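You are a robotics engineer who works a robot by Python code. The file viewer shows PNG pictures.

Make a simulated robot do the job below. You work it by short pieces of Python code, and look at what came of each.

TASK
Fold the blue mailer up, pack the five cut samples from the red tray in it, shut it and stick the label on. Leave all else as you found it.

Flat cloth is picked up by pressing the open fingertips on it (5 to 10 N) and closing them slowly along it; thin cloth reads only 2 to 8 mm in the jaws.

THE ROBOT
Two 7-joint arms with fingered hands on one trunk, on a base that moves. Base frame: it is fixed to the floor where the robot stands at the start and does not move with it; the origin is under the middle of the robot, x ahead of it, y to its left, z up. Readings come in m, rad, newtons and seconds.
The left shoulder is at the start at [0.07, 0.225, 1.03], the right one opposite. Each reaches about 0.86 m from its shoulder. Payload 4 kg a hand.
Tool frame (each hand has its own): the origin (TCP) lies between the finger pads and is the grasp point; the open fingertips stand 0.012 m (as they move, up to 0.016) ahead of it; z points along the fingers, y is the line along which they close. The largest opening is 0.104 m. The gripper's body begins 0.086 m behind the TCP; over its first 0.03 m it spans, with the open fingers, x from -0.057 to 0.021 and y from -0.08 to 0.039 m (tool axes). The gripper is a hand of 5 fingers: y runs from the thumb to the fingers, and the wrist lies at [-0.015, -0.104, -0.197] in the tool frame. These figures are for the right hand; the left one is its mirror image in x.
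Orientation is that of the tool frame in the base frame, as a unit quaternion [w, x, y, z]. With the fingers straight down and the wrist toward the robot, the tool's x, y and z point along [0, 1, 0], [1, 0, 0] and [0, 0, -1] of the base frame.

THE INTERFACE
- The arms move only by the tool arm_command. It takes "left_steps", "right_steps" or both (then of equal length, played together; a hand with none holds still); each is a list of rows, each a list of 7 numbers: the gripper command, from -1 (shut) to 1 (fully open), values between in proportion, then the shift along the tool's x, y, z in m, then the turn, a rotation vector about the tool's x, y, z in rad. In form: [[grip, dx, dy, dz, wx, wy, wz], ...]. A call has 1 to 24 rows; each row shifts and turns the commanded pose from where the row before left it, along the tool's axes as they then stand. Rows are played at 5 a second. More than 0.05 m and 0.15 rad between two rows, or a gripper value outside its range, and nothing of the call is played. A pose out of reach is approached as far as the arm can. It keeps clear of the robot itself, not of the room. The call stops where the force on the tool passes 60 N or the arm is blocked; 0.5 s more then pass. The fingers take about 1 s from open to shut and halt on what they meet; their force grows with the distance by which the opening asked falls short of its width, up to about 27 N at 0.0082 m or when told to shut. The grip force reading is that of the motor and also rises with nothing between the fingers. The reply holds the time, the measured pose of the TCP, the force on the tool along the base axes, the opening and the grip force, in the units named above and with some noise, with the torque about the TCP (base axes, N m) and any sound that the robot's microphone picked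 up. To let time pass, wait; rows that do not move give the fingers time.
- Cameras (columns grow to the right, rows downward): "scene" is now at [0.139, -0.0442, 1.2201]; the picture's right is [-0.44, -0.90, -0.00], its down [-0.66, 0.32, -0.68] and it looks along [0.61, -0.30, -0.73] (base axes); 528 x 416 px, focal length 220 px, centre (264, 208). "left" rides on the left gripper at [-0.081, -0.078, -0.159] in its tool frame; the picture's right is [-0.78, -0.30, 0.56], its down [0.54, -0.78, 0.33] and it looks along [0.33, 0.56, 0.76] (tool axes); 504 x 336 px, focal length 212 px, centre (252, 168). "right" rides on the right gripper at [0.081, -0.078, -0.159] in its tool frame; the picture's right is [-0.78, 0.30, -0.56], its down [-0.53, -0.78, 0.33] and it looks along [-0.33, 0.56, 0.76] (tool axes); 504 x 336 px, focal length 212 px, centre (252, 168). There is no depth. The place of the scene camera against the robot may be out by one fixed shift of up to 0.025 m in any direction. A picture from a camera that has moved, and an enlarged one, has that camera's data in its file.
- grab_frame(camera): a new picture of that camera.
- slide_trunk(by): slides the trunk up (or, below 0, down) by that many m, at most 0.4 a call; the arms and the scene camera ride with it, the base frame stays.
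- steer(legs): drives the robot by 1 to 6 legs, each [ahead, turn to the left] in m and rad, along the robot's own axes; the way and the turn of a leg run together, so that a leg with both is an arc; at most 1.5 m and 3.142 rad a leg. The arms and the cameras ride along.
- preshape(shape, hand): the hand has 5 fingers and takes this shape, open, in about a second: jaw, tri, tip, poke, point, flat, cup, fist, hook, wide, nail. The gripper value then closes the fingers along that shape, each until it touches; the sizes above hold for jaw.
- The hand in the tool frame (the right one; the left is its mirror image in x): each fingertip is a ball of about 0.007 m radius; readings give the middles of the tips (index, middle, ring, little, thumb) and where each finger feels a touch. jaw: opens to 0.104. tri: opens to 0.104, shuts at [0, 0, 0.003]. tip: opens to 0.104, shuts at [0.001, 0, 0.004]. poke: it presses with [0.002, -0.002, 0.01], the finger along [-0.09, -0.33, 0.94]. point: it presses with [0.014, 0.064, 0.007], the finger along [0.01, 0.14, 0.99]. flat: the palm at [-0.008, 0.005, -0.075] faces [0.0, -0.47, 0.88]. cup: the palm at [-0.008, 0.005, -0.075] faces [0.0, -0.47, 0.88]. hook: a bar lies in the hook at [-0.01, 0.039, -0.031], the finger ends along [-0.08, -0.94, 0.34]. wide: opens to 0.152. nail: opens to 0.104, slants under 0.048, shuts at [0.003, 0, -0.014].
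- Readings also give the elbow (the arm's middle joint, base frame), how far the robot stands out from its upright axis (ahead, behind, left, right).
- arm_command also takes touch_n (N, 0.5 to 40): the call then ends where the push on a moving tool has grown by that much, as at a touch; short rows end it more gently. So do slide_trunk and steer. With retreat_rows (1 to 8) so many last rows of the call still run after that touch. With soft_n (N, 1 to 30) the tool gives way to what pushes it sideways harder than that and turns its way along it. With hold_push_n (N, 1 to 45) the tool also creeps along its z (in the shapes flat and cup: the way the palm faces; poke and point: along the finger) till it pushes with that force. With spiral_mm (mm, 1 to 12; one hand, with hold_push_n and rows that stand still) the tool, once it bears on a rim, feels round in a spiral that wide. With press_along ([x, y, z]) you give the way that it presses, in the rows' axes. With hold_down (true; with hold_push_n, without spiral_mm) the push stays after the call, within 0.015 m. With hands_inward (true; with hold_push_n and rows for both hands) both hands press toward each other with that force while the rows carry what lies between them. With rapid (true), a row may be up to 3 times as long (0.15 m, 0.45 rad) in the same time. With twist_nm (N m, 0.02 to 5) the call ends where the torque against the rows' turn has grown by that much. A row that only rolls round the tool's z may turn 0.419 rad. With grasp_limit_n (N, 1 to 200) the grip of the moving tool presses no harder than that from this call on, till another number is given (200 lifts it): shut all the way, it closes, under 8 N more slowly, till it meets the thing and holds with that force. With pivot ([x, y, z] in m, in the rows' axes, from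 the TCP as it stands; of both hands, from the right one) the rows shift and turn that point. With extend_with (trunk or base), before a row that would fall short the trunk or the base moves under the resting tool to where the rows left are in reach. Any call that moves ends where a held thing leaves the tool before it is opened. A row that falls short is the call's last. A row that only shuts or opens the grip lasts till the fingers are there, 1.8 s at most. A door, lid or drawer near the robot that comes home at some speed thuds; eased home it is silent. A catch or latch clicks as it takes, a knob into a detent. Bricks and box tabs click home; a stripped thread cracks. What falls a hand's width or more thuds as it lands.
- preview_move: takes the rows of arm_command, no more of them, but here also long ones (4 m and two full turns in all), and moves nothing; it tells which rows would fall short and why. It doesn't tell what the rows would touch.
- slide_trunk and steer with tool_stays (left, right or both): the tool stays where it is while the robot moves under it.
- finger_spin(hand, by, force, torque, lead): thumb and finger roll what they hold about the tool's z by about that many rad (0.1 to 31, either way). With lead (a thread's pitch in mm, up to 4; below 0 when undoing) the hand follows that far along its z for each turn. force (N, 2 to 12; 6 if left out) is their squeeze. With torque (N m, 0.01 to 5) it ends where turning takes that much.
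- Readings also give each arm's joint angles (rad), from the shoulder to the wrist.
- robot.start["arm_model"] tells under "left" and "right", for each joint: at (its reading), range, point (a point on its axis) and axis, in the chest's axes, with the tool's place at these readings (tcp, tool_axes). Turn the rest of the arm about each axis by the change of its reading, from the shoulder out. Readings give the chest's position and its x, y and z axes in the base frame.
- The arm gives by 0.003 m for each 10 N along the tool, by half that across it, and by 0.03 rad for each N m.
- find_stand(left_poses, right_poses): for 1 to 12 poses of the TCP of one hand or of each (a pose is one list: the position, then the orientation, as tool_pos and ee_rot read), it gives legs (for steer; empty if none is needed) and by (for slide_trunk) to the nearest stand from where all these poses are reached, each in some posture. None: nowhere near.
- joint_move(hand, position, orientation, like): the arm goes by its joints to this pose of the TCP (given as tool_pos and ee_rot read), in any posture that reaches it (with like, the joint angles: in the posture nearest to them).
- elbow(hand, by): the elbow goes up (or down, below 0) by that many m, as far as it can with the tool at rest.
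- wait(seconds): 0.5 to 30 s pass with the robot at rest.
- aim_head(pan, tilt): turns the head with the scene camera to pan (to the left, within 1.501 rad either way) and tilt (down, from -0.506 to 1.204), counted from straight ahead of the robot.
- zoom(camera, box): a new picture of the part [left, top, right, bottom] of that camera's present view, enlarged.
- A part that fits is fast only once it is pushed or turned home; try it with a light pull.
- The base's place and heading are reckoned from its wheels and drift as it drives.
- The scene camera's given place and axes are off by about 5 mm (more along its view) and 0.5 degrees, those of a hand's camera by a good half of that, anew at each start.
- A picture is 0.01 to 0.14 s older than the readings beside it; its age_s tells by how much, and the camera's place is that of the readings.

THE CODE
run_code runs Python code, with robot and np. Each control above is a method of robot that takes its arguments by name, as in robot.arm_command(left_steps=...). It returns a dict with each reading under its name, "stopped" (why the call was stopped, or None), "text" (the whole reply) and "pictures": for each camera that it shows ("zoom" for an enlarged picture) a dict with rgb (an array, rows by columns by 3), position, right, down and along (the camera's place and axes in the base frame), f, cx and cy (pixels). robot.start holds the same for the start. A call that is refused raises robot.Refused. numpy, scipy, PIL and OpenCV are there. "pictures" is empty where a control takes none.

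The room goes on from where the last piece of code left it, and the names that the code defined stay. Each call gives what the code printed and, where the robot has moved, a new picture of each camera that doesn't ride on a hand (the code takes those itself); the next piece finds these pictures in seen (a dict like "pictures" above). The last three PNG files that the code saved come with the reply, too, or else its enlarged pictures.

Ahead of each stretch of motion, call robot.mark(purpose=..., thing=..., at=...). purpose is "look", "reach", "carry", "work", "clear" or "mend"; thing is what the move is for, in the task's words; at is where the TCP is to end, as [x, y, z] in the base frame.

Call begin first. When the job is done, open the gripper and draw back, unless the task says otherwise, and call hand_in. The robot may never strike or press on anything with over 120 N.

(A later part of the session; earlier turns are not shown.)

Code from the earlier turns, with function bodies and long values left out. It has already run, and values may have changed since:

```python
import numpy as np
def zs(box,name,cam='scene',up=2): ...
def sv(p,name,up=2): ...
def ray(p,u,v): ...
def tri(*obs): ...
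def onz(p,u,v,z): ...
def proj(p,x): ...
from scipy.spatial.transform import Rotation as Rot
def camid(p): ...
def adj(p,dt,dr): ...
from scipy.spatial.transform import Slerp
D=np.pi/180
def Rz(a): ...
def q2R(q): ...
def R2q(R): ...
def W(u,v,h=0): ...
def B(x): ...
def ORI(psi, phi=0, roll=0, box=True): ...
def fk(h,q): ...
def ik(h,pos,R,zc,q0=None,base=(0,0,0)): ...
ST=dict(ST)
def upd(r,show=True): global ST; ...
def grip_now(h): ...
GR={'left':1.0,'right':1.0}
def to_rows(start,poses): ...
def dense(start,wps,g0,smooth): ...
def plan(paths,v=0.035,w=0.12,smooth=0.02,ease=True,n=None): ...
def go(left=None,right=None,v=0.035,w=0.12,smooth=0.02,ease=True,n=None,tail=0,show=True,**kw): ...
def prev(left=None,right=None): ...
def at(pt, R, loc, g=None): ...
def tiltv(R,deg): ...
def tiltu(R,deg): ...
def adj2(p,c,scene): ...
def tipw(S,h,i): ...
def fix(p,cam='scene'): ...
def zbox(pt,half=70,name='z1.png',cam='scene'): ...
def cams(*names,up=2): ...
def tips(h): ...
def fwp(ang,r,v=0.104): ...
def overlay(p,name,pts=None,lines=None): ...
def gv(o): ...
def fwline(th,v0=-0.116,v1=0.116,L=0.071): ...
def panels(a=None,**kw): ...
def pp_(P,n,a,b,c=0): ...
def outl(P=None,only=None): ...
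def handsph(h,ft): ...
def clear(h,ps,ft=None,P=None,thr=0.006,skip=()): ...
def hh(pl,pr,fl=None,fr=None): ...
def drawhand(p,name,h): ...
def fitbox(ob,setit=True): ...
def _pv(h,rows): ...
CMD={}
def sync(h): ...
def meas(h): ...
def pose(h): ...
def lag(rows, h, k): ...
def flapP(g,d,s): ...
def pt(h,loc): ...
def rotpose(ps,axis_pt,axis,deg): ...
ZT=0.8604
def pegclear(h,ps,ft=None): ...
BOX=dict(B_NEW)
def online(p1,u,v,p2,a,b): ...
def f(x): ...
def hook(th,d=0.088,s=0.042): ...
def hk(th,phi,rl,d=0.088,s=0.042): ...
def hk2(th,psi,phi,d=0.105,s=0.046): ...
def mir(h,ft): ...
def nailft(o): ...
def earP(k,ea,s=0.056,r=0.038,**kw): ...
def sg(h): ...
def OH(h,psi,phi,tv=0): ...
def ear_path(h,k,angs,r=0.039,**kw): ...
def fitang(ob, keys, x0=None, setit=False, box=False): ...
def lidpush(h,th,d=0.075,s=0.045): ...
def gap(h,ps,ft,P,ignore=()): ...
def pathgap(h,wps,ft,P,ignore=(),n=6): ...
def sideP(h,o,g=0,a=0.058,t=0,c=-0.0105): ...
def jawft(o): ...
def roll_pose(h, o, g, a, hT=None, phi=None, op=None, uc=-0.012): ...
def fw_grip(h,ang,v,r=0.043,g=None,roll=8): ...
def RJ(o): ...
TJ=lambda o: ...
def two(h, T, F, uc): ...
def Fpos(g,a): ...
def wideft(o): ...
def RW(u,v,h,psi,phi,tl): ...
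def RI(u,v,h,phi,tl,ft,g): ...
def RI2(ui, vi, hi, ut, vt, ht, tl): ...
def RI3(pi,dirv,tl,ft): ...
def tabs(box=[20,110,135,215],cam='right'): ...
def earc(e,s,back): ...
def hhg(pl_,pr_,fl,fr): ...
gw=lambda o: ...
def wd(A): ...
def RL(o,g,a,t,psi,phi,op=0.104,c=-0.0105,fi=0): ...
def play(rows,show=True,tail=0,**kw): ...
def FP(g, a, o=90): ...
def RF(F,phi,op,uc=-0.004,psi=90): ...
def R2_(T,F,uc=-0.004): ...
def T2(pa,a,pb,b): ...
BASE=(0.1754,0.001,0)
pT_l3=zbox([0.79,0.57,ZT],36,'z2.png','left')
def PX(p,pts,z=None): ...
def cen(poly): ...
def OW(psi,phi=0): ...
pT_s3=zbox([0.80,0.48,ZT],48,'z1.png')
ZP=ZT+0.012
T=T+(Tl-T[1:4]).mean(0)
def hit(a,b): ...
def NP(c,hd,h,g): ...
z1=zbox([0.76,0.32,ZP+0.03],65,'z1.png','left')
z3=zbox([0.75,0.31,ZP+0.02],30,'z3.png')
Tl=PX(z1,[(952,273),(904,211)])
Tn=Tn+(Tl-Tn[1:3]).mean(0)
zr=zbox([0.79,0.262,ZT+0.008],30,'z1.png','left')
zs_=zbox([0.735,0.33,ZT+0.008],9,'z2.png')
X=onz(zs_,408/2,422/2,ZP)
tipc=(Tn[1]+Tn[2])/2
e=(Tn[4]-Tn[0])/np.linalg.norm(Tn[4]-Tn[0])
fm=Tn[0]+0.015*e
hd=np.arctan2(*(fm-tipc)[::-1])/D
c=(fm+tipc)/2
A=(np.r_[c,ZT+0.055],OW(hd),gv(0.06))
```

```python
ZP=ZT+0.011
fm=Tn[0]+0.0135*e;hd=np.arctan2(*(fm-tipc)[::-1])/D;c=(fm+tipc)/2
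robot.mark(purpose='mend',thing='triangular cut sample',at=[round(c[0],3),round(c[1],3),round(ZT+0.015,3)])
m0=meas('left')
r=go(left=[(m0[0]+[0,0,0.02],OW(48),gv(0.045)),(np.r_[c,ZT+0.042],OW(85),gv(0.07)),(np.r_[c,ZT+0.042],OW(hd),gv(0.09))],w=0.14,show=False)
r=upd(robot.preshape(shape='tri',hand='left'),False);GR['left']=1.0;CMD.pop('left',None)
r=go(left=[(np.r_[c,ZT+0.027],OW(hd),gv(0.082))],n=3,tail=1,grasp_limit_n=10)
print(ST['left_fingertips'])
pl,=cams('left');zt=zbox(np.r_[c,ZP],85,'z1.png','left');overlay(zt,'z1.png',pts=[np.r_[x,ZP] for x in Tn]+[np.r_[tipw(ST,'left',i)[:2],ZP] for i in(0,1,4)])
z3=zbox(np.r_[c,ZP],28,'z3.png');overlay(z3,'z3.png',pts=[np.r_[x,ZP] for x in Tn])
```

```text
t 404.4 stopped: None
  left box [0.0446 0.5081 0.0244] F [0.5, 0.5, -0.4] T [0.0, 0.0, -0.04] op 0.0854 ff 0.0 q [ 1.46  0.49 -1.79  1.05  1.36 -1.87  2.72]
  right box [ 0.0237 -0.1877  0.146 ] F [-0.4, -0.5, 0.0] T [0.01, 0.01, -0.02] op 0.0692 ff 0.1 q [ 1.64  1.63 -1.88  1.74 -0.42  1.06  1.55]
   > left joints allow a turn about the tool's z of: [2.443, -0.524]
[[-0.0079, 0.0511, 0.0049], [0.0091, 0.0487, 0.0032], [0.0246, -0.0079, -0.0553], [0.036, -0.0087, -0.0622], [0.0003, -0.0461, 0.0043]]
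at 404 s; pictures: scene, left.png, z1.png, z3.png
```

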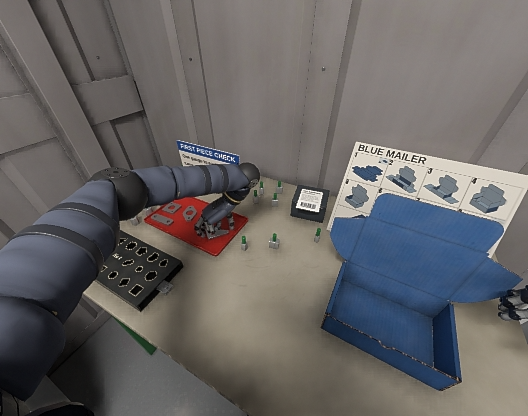

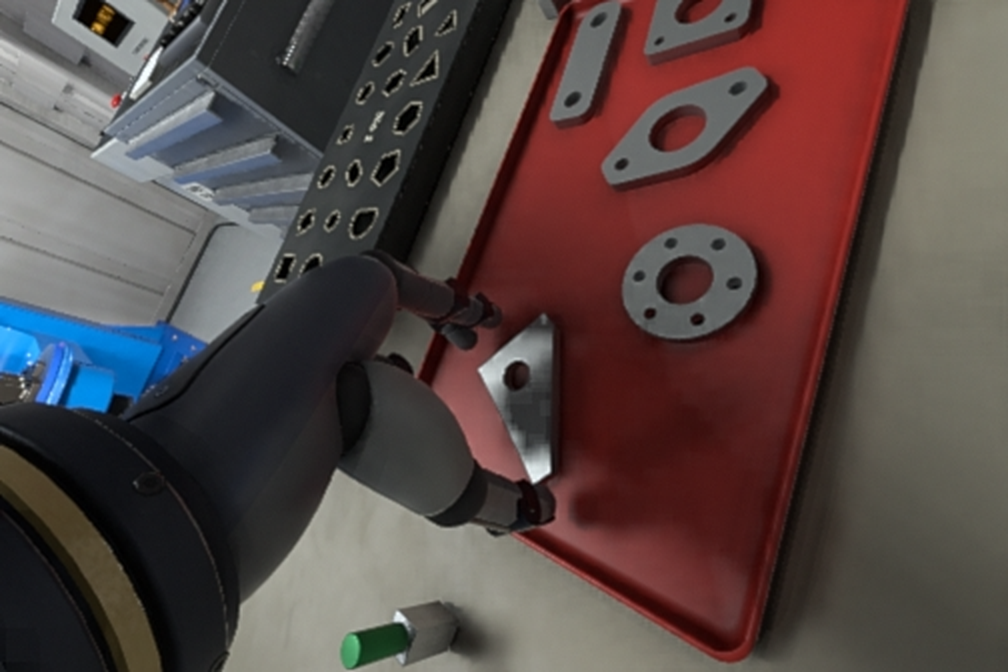

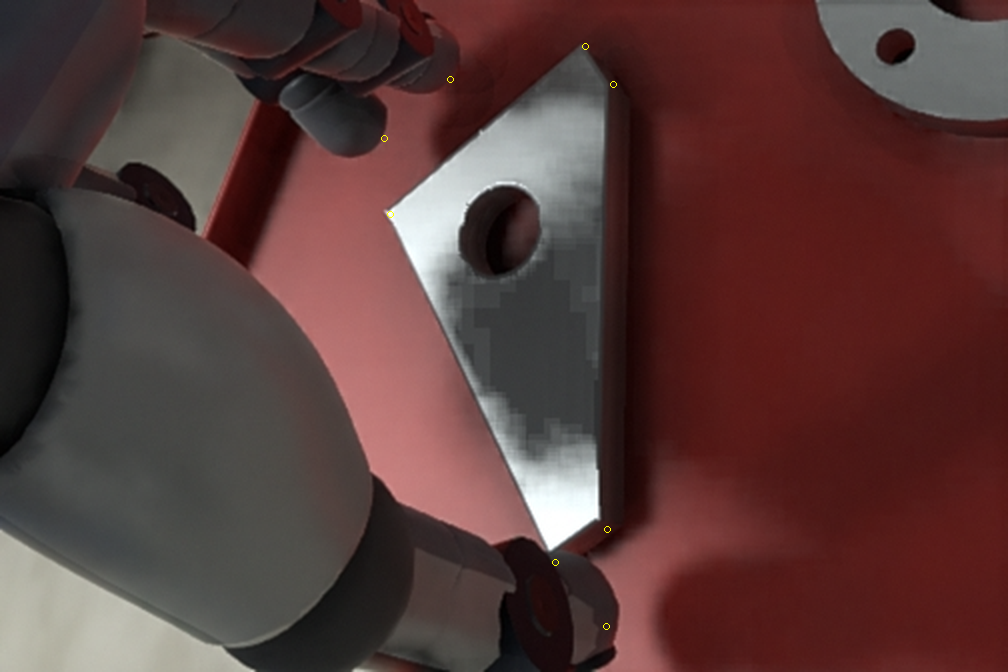

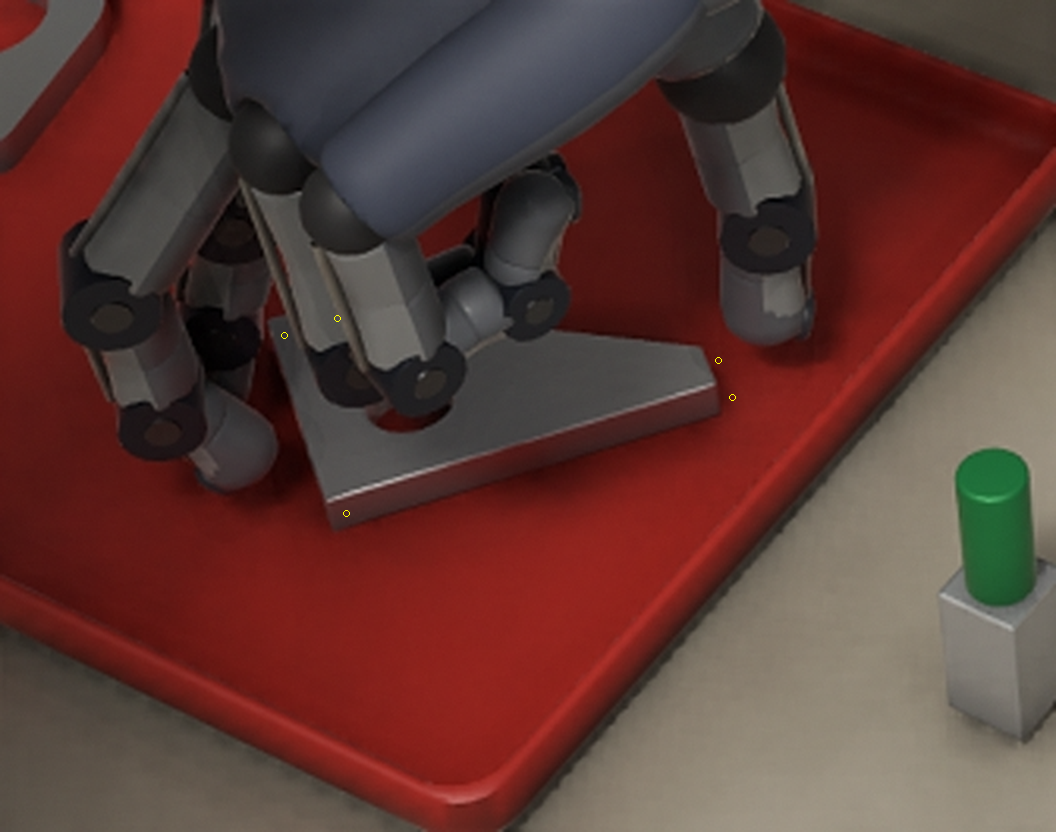

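```python
plT=pl
zA=zbox([0.81,0.43,ZP],75,'z2.png','left')
Tn=PX(zt,[(386,212),(549,551),(600,518),(607,84),(581,43)]);tipc=(Tn[1]+Tn[2])/2;e=(Tn[4]-Tn[0])/np.linalg.norm(Tn[4]-Tn[0]);fm=Tn[0]+0.0145*e
hd=np.arctan2(*(fm-tipc)[::-1])/D;c=(fm+tipc)/2;print(hd,c,np.linalg.norm(fm-tipc))
g=gv(0.081)
r=go(left=[at(np.r_[c,ZT+0.0165],OW(hd),[0.0005,0.001,0],g)],n=3,show=False)
r=play({'left':[[g,0,0,0,0,0,0]]*3+[[-1,0,0,0,0,0,0]]*6},grasp_limit_n=10,hold_push_n=4)
print([(tipw(ST,'left',i)[2]-ZT).round(4) for i in(0,1,4)],ST['left_fingertips'])
z1=zbox(np.r_[c,ZP],85,'z1.png','left');z3=zbox(np.r_[c,ZP],24,'z3.png')
```

```text
122.9439844135383 [0.75691816 0.31735201] 0.06928660068228948
t 408.2 stopped: None
  left box [0.0447 0.5092 0.0123] F [-1.0, 0.8, 4.3] T [0.03, 0.05, 0.0] op 0.0666 ff 10.3 q [ 1.44  0.48 -1.8   1.03  1.35 -1.85  2.71]
  right box [ 0.0231 -0.1879  0.1462] F [0.9, -0.3, 1.1] T [-0.02, 0.0, 0.0] op 0.0692 ff 0.0 q [ 1.64  1.63 -1.88  1.74 -0.42  1.06  1.55]
   > left_mean force: [-0.51, 0.55, 3.54]
   > left_touch: [[-0.0085, 0.0366, 0.0034], [0.009, 0.0357, 0.0073], -, -, [-0.0003, -0.0359, 0.0038]]
   > right_mean force: [-0.09, 0.04, -0.12]
   > left joints allow a turn about the tool's z of: [2.443, -0.524]
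[np.float64(0.0119), np.float64(0.0126), np.float64(0.0125)] [[-0.0091, 0.041, 0.0034], [0.0083, 0.0392, 0.0027], [0.0246, -0.0076, -0.0609], [0.0359, -0.0086, -0.0671], [-0.0001, -0.0405, 0.0028]]
at 408 s; pictures: scene, z2.png, z1.png, z3.png
```

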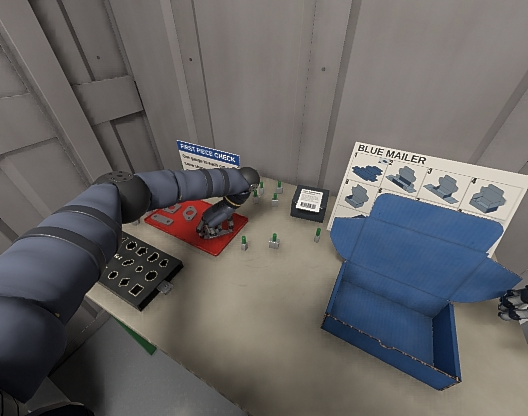

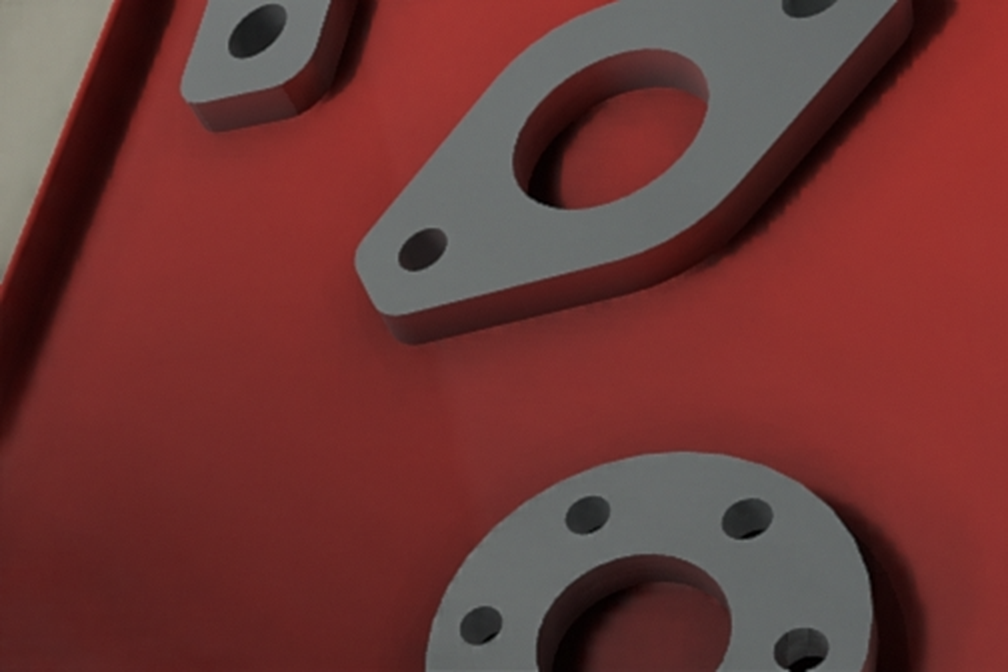

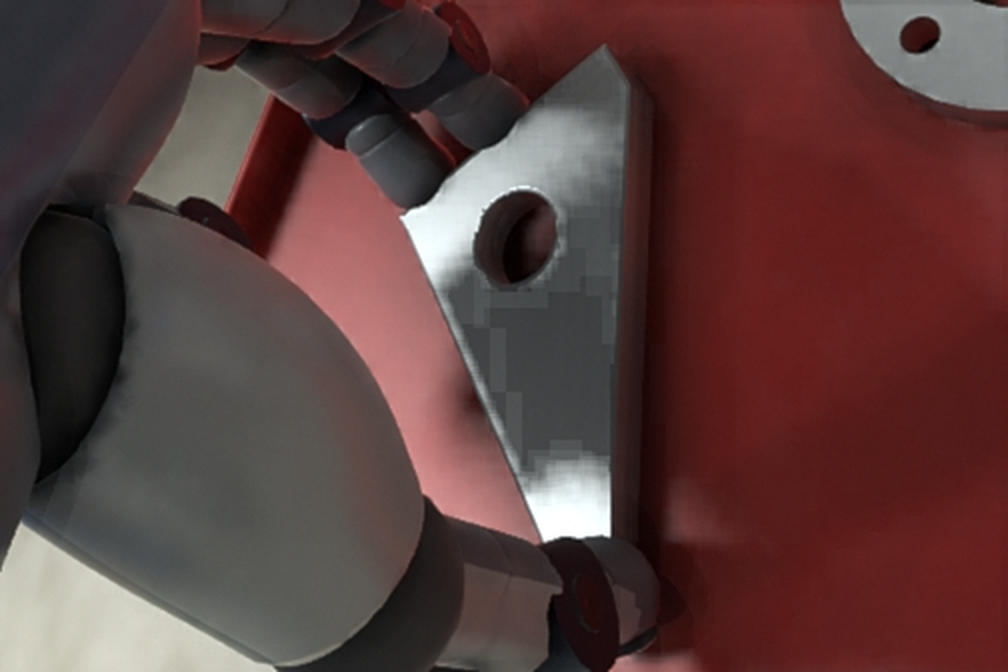

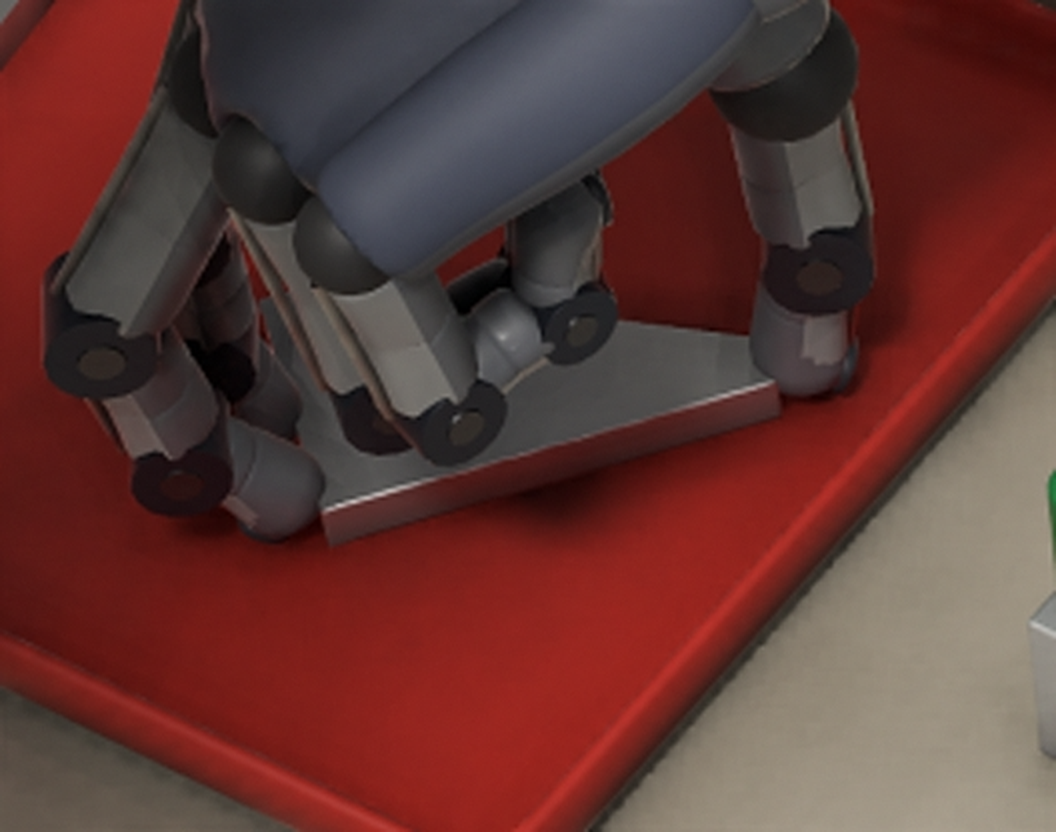

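```python
robot.mark(purpose='carry',thing='triangular cut sample',at=W(-0.005,0.04,0.013).round(3).tolist())
r=play({'left':[[-1,0,0,-0.004,0,0,0]]*2+[[-1,0,0,-0.005,0,0,0]]*2+[[-1,0,0,0,0,0,0]]*3})
print(ST['left_fingertips'])
z3=zbox(np.r_[c,ZP+0.01],24,'z3.png')
```

```text
t 409.7 stopped: None
  left box [0.0457 0.5089 0.0279] F [0.0, 0.0, -1.5] T [-0.01, -0.04, 0.01] op 0.0666 ff 10.5 q [ 1.46  0.5  -1.78  1.06  1.35 -1.88  2.71]
  right box [ 0.0239 -0.1875  0.146 ] F [0.5, -0.5, 0.1] T [0.0, 0.0, -0.02] op 0.0692 ff 0.0 q [ 1.64  1.63 -1.88  1.74 -0.42  1.06  1.55]
   > left_mean force: [-0.18, -0.38, -0.95]
   > left_touch: [[-0.0086, 0.0354, 0.0036], [0.008, 0.0338, 0.0043], -, -, [-0.0004, -0.0363, 0.0045]]
   > right_mean force: [0.16, -0.12, -0.18]
   > left joints allow a turn about the tool's z of: [2.443, -0.524]
[[-0.008, 0.0405, 0.0047], [0.0083, 0.0392, 0.0027], [0.0253, -0.0038, -0.0652], [0.0379, -0.0043, -0.0698], [-0.0001, -0.0405, 0.0028]]
at 410 s; pictures: scene, z3.png
```

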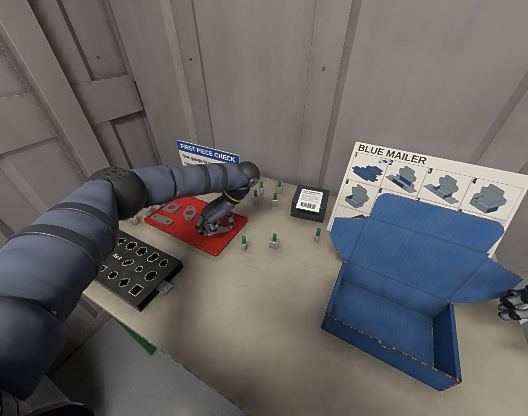

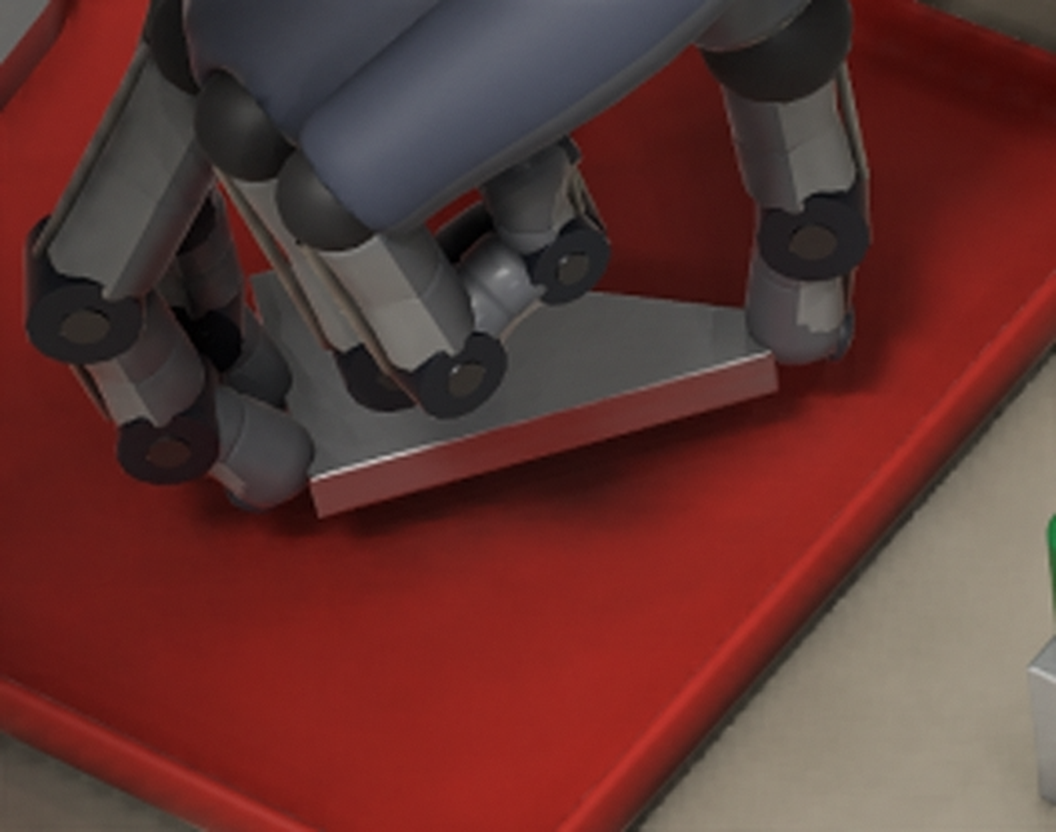

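```python
za=z3
r=upd(robot.wait(seconds=1.5),False);print(ST['left_opening'],ST['left_touch'])
z3=zbox(np.r_[c,ZP+0.01],24,'z3.png')
ftT=ST['left_fingertips'];P=panels()
def trift(o):return [[-0.0085,o/2+0.007,0.004],[0.0087,o/2+0.007,0.004],[0.025,-0.007,-0.056],[0.036,-0.008,-0.062],[0,-o/2-0.007,0.003]]
for hb in(-30,-50,-70):
  for u,v in((0,-0.04),(-0.008,-0.04),(-0.008,0.04)):
    A=(W(u,v,0.012),ORI(hb,0));print(hb,u,v,gap('left',A,trift(0.08),{k:P[k] for k in P if k!='base'} ),clear('left',A,trift(0.08),{k:P[k] for k in('front','back','lid','iL','iR','sL','sR')},0.012))
```

```text
0.0666 [[-0.0093, 0.0364, 0.0037], [0.0075, 0.0338, 0.0041], None, None, [-0.0003, -0.0361, 0.0048]]
-30 0 -0.04 (4, 'table/idx') table/idx:4 table/mid:4 table/thumb:5
-30 -0.008 -0.04 (4, 'table/idx') table/idx:4 table/mid:4 table/thumb:5
-30 -0.008 0.04 (4, 'table/idx') table/idx:4 table/mid:4 table/thumb:5
-50 0 -0.04 (4, 'table/idx') table/idx:4 table/mid:4 table/thumb:5
-50 -0.008 -0.04 (4, 'table/idx') table/idx:4 table/mid:4 table/thumb:5
-50 -0.008 0.04 (4, 'table/idx') table/idx:4 table/mid:4 table/thumb:5
-70 0 -0.04 (4, 'table/idx') iR/idx:10 iR/mid:5 table/idx:4 table/mid:4 table/thumb:5
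-70 -0.008 -0.04 (4, 'table/idx') iR/idx:10 iR/mid:5 table/idx:4 table/mid:4 table/thumb:5
-70 -0.008 0.04 (4, 'table/idx') iL/thumb:9 table/idx:4 table/mid:4 table/thumb:5
at 411 s; pictures: scene, z3.png
```

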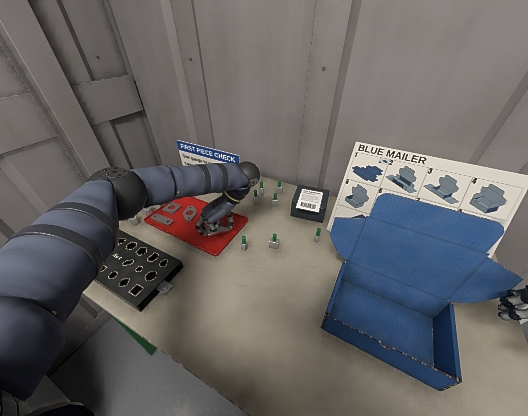

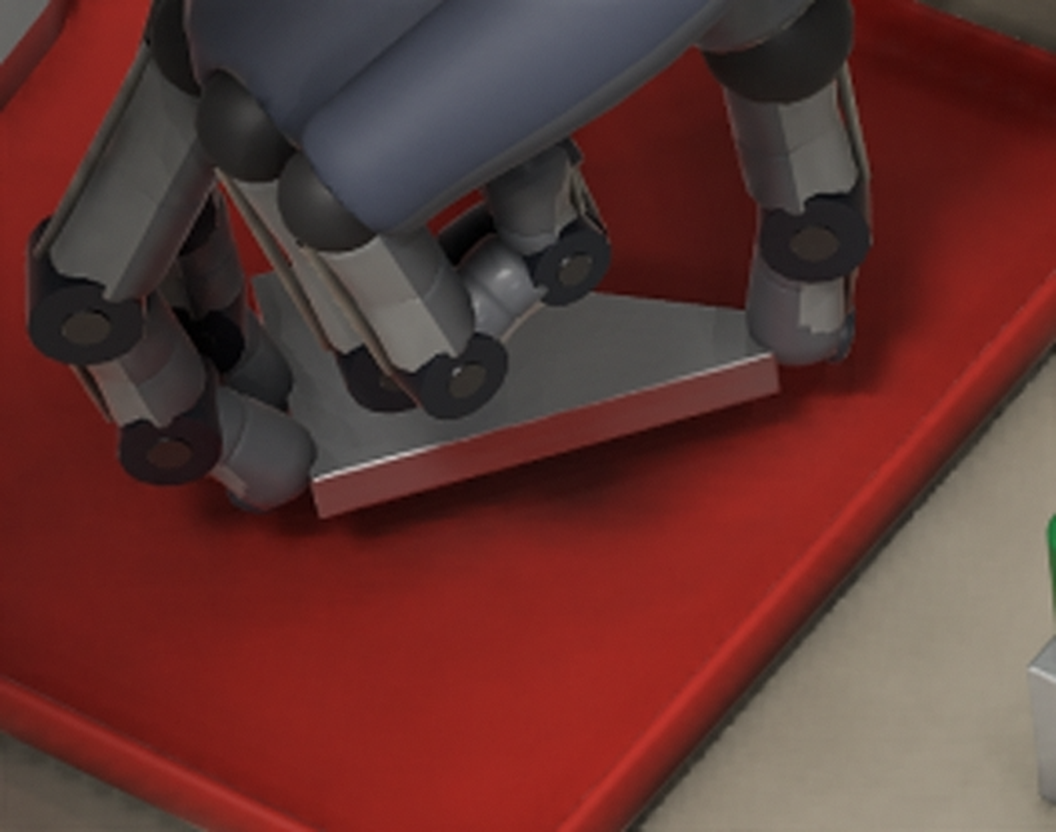

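```python
m0=meas('left');bx=BOX['a']/D
CP=[(m0[0]+[-0.004,0,0.03],OW(115),-1),(np.array([0.68,0.30,ZT+0.085]),OW(75),-1),(np.array([0.61,0.13,ZT+0.105]),OW(15),-1),(W(-0.012,0.06,0.112),ORI(-32,0),-1),(W(-0.008,-0.035,0.108),ORI(-38,0),-1),(W(-0.006,-0.045,0.085),ORI(-38,0),-1)]
allp=[m0]+CP
print(pathgap('left',allp,ftT,P))
mm=99
for a,b in zip(allp[:-1],allp[1:]):
    sl=Slerp([0,1],Rot.from_matrix([a[1],b[1]]))
    for f_ in np.linspace(0,1,6):mm=min(mm,pegclear('left',(a[0]+f_*(b[0]-a[0]),sl(f_).as_matrix()),ftT))
print('pegs',mm);prev(left=CP)
```

```text
[(19, 'table/idx'), (49, 'table/idx'), (73, 'table/idx'), (22, 'sL/thumb'), (35, 'lid/mid'), (24, 'iR/idx')]
pegs 28
every row is in reach
left fingertips at the last pose, as now bent (base frame): [[0.613, -0.251, 0.944], [0.624, -0.239, 0.945], [0.609, -0.195, 1.013], [0.618, -0.187, 1.018], [0.566, -0.183, 0.945]]
at 411 s; pictures: scene
```

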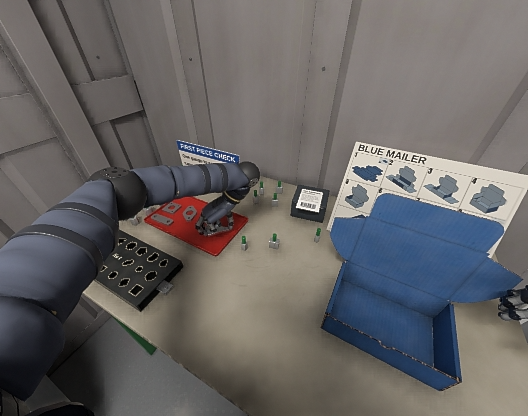

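```python
r=go(left=CP,v=0.028,w=0.115,smooth=0.03)
pl,=cams('left');overlay(pl,'left.png',lines=outl(panels()))
pT_s4=zbox([0.80,0.48,ZT],48,'z1.png')
```

```text
t 415.8 stopped: stopped in row 3 (left hand): the held thing left the tool; the commanded pose is now the measured one
  left box [-0.0594  0.2986  0.1027] F [0.1, 0.1, -0.3] T [-0.04, -0.03, 0.0] op 0.0354 ff 0.0 q [ 1.72  0.68 -1.9   2.33  0.89 -1.58  2.  ]
  right box [ 0.023  -0.187   0.1471] F [-1.1, 0.0, 0.1] T [-0.03, -0.01, -0.02] op 0.0692 ff 0.1 q [ 1.65  1.63 -1.87  1.74 -0.42  1.06  1.55]
   > left joints allow a turn about the tool's z of: [4.538, -1.222]
   > stopped in row 3 (left hand): the held thing left the tool; the commanded pose is now the measured one
at 417 s; pictures: scene, left.png, z1.png
```

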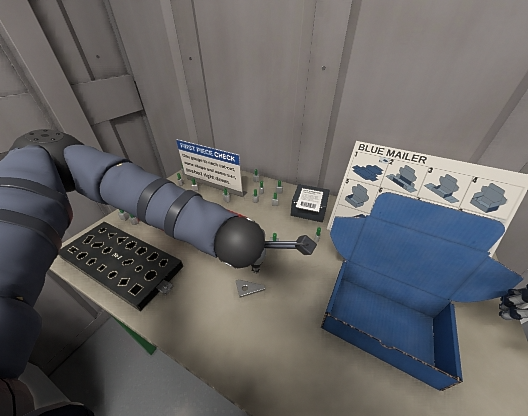

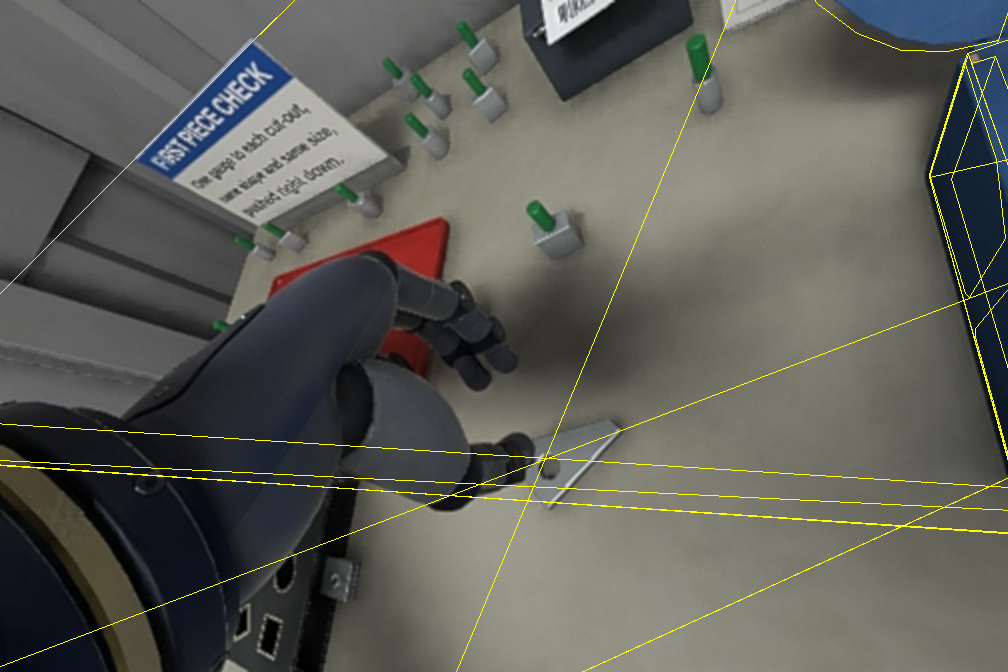

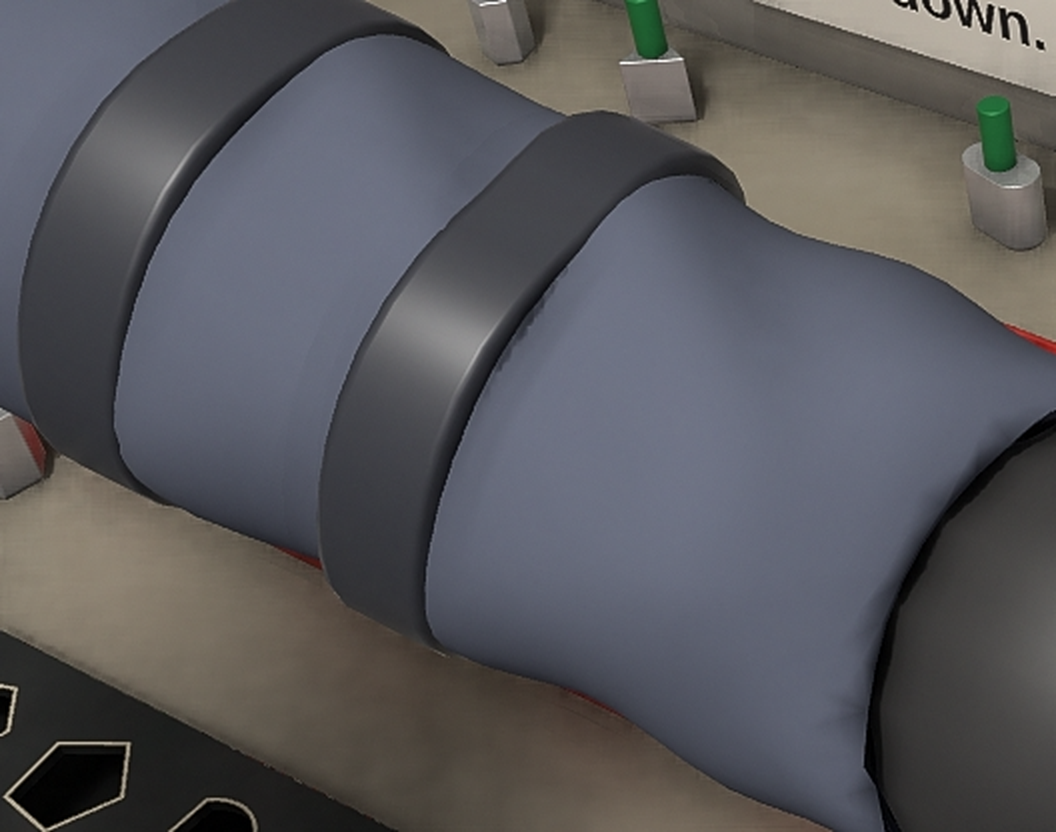

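```python
ZQ=ZT+0.0073
c0=onz(pl,565/2,460/2,ZQ);print(c0)
zt=zbox(c0,40,'z1.png','left');z3=zbox(c0,24,'z3.png');pl,=cams('left')
```

```text
[0.60128813 0.14734118 0.8677    ]
at 417 s; pictures: z1.png, z3.png, left.png
```

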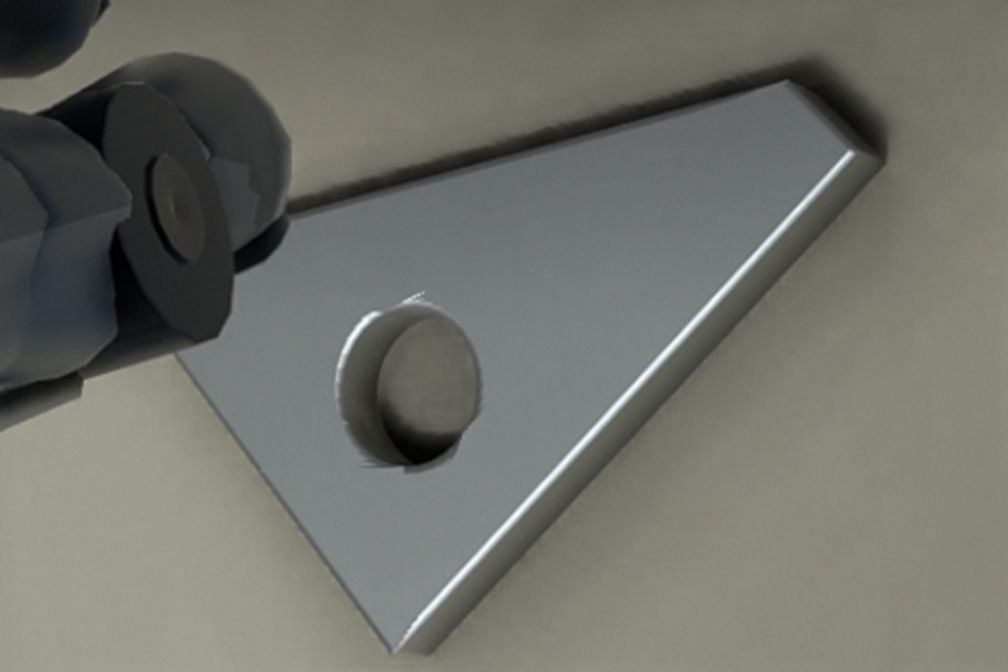

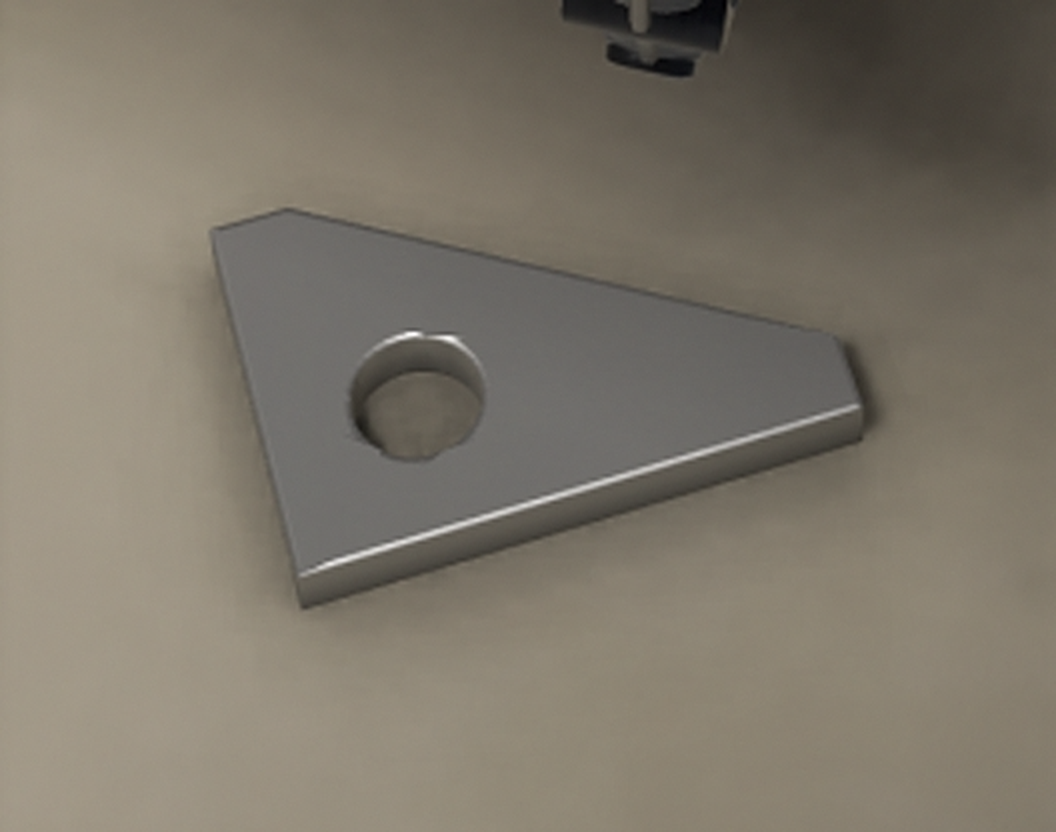

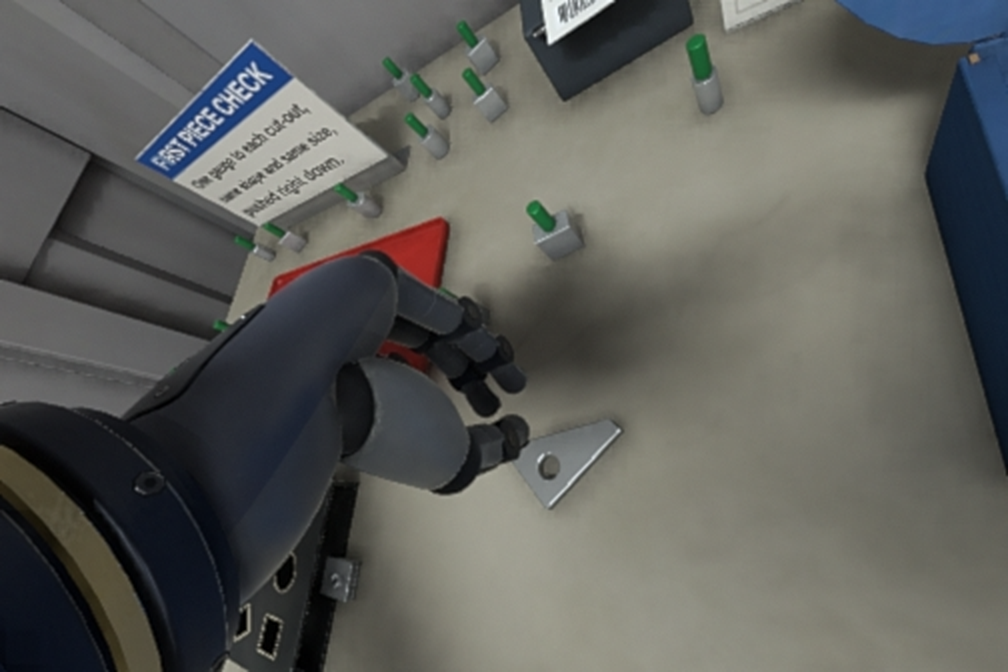

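```python
TRI=PX(zt,[(394,653),(853,150),(789,81)],ZQ);Ts=PX(z3,[(298,574),(861,404),(835,335),(289,209),(210,231)],ZQ);print(TRI.round(4),(TRI-Ts[:3]).round(4))
TRI=Ts+(TRI-Ts[:3]).mean(0)
ZP=ZT+0.0105
ring=PX(plT,[(671,243),(718,244),(735,283),(697,319),(650,313),(639,276)]);RC=ring.mean(0);print('ring',RC.round(4),[np.linalg.norm(x-RC).round(4) for x in PX(plT,[(622,284),(690,224),(756,280),(680,339)])],[np.linalg.norm(x-RC).round(4) for x in PX(zA,[(690,452),(427,660),(850,540)])])
DI=PX(plT,[(601,168),(611,183),(690,163),(706,153),(766,87),(762,72),(748,66),(668,92),(648,104),(603,160)]);DH=PX(plT,[(622,163),(738,89),(678,127)]);print('diamond',DI.round(3).tolist(),DH.round(4),np.arctan2(*(DH[1]-DH[0])[::-1])/D)
print('dA',PX(zA,[(356,260),(385,313),(620,258),(720,205),(900,0),(530,48),(423,249)]).round(4).tolist())
SQs=PX(pT_s3,[(324,317),(406,345),(478,286),(402,301)]);print('sq head',SQs.round(4),'left',PX(plT,[(659,42),(730,17),(695,10)]).round(4),PX(pT_l3,[(514,175),(657,117)]).round(4))
print('sq edge',PX(pT_s3,[(297,322),(410,364),(330,292),(507,288)]).round(4))
LK=PX(plT,[(551,118),(583,114),(620,5),(586,10)]);print('link',LK.round(4),PX(plT,[(572,99),(598,20)]).round(4),'head',PX(pT_s3,[(221,398),(363,455)]).round(4),'dia head',PX(pT_s3,[(590,415),(605,302)]).round(4))
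print('rim',PX(plT,[(428,362),(557,20),(752,640),(905,0),(520,535),(722,660)],ZT+0.0095).round(4).tolist())
```

```text
[[0.5737 0.1646]
 [0.6138 0.1084]
 [0.6217 0.1135]] [[-0.0014 -0.0041]
 [-0.0018 -0.0032]
 [-0.0017 -0.0038]]
ring [0.8296 0.3804] [np.float64(0.0272), np.float64(0.0271), np.float64(0.0272), np.float64(0.0273)] [np.float64(0.0266), np.float64(0.0266), np.float64(0.0265)]
diamond [[0.783, 0.451], [0.79, 0.44], [0.829, 0.441], [0.836, 0.444], [0.859, 0.473], [0.858, 0.482], [0.852, 0.489], [0.815, 0.49], [0.805, 0.486], [0.784, 0.457]] [[0.7949 0.4512]
 [0.848  0.4768]
 [0.822  0.4645]] 25.79534322929433
dA [[0.7837, 0.4517], [0.7899, 0.44], [0.8247, 0.44], [0.8374, 0.445], [0.8584, 0.4716], [0.8086, 0.4844], [0.7949, 0.4505]]
sq head [[0.8164 0.5719]
 [0.812  0.5358]
 [0.847  0.5309]
 [0.8319 0.5514]] left [[0.8079 0.5284]
 [0.8432 0.5257]
 [0.8259 0.5415]] [[0.8123 0.5634]
 [0.8073 0.5285]]
sq edge [[0.8114 0.5791]
 [0.8038 0.5285]
 [0.8287 0.5785]
 [0.849  0.5205]]
link [[0.744  0.5006]
 [0.7666 0.4947]
 [0.7806 0.5744]
 [0.7561 0.5856]] [[0.7571 0.51  ]
 [0.7665 0.5702]] head [[0.7704 0.5781]
 [0.7606 0.516 ]] dia head [[0.7992 0.4564]
 [0.8524 0.4835]]
rim [[0.6862, 0.3404], [0.7327, 0.592], [0.8571, 0.2536], [0.9068, 0.4971], [0.7684, 0.2629], [0.849, 0.2452]]
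at 417 s; pictures: none, as the robot has not moved
```

```python
import inspect
print({k:ST[k] for k in ST if k.startswith('left')})
ps,pl=cams('scene','left')
z=zbox(np.r_[0.80,0.45,ZT],half=60,name='z1.png')
```

```text
{'left_tool_pos': [0.6124, 0.1322, 0.9661], 'left_ee_rot': [-0.001, 0.602, 0.799, 0.0], 'left_contact_force': [0.1, 0.1, -0.3], 'left_ft_torque': [-0.04, -0.03, 0.0], 'left_opening': 0.0354, 'left_finger_force': 0.0, 'left_shape': 'tri', 'left_fingertips': [[-0.0094, 0.024, 0.0028], [0.0087, 0.0245, 0.0047], [0.0246, -0.0078, -0.0555], [0.0363, -0.0077, -0.0618], [-0.0005, -0.0234, 0.003]], 'left_joint angles': [1.716, 0.675, -1.899, 2.328, 0.892, -1.578, 2.002], 'left_elbow': [0.509, 0.4156, 1.24], "left joints allow a turn about the tool's z of": [4.538, -1.222], 'left_mean force': [-0.18, 0.1, -1.45], 'left_touch': [[-0.0084, 0.0356, 0.0052], [0.0076, 0.0335, 0.0035], None, None, [0.0007, -0.0359, 0.0054]]}
at 417 s; pictures: scene.png, left.png, z1.png
```

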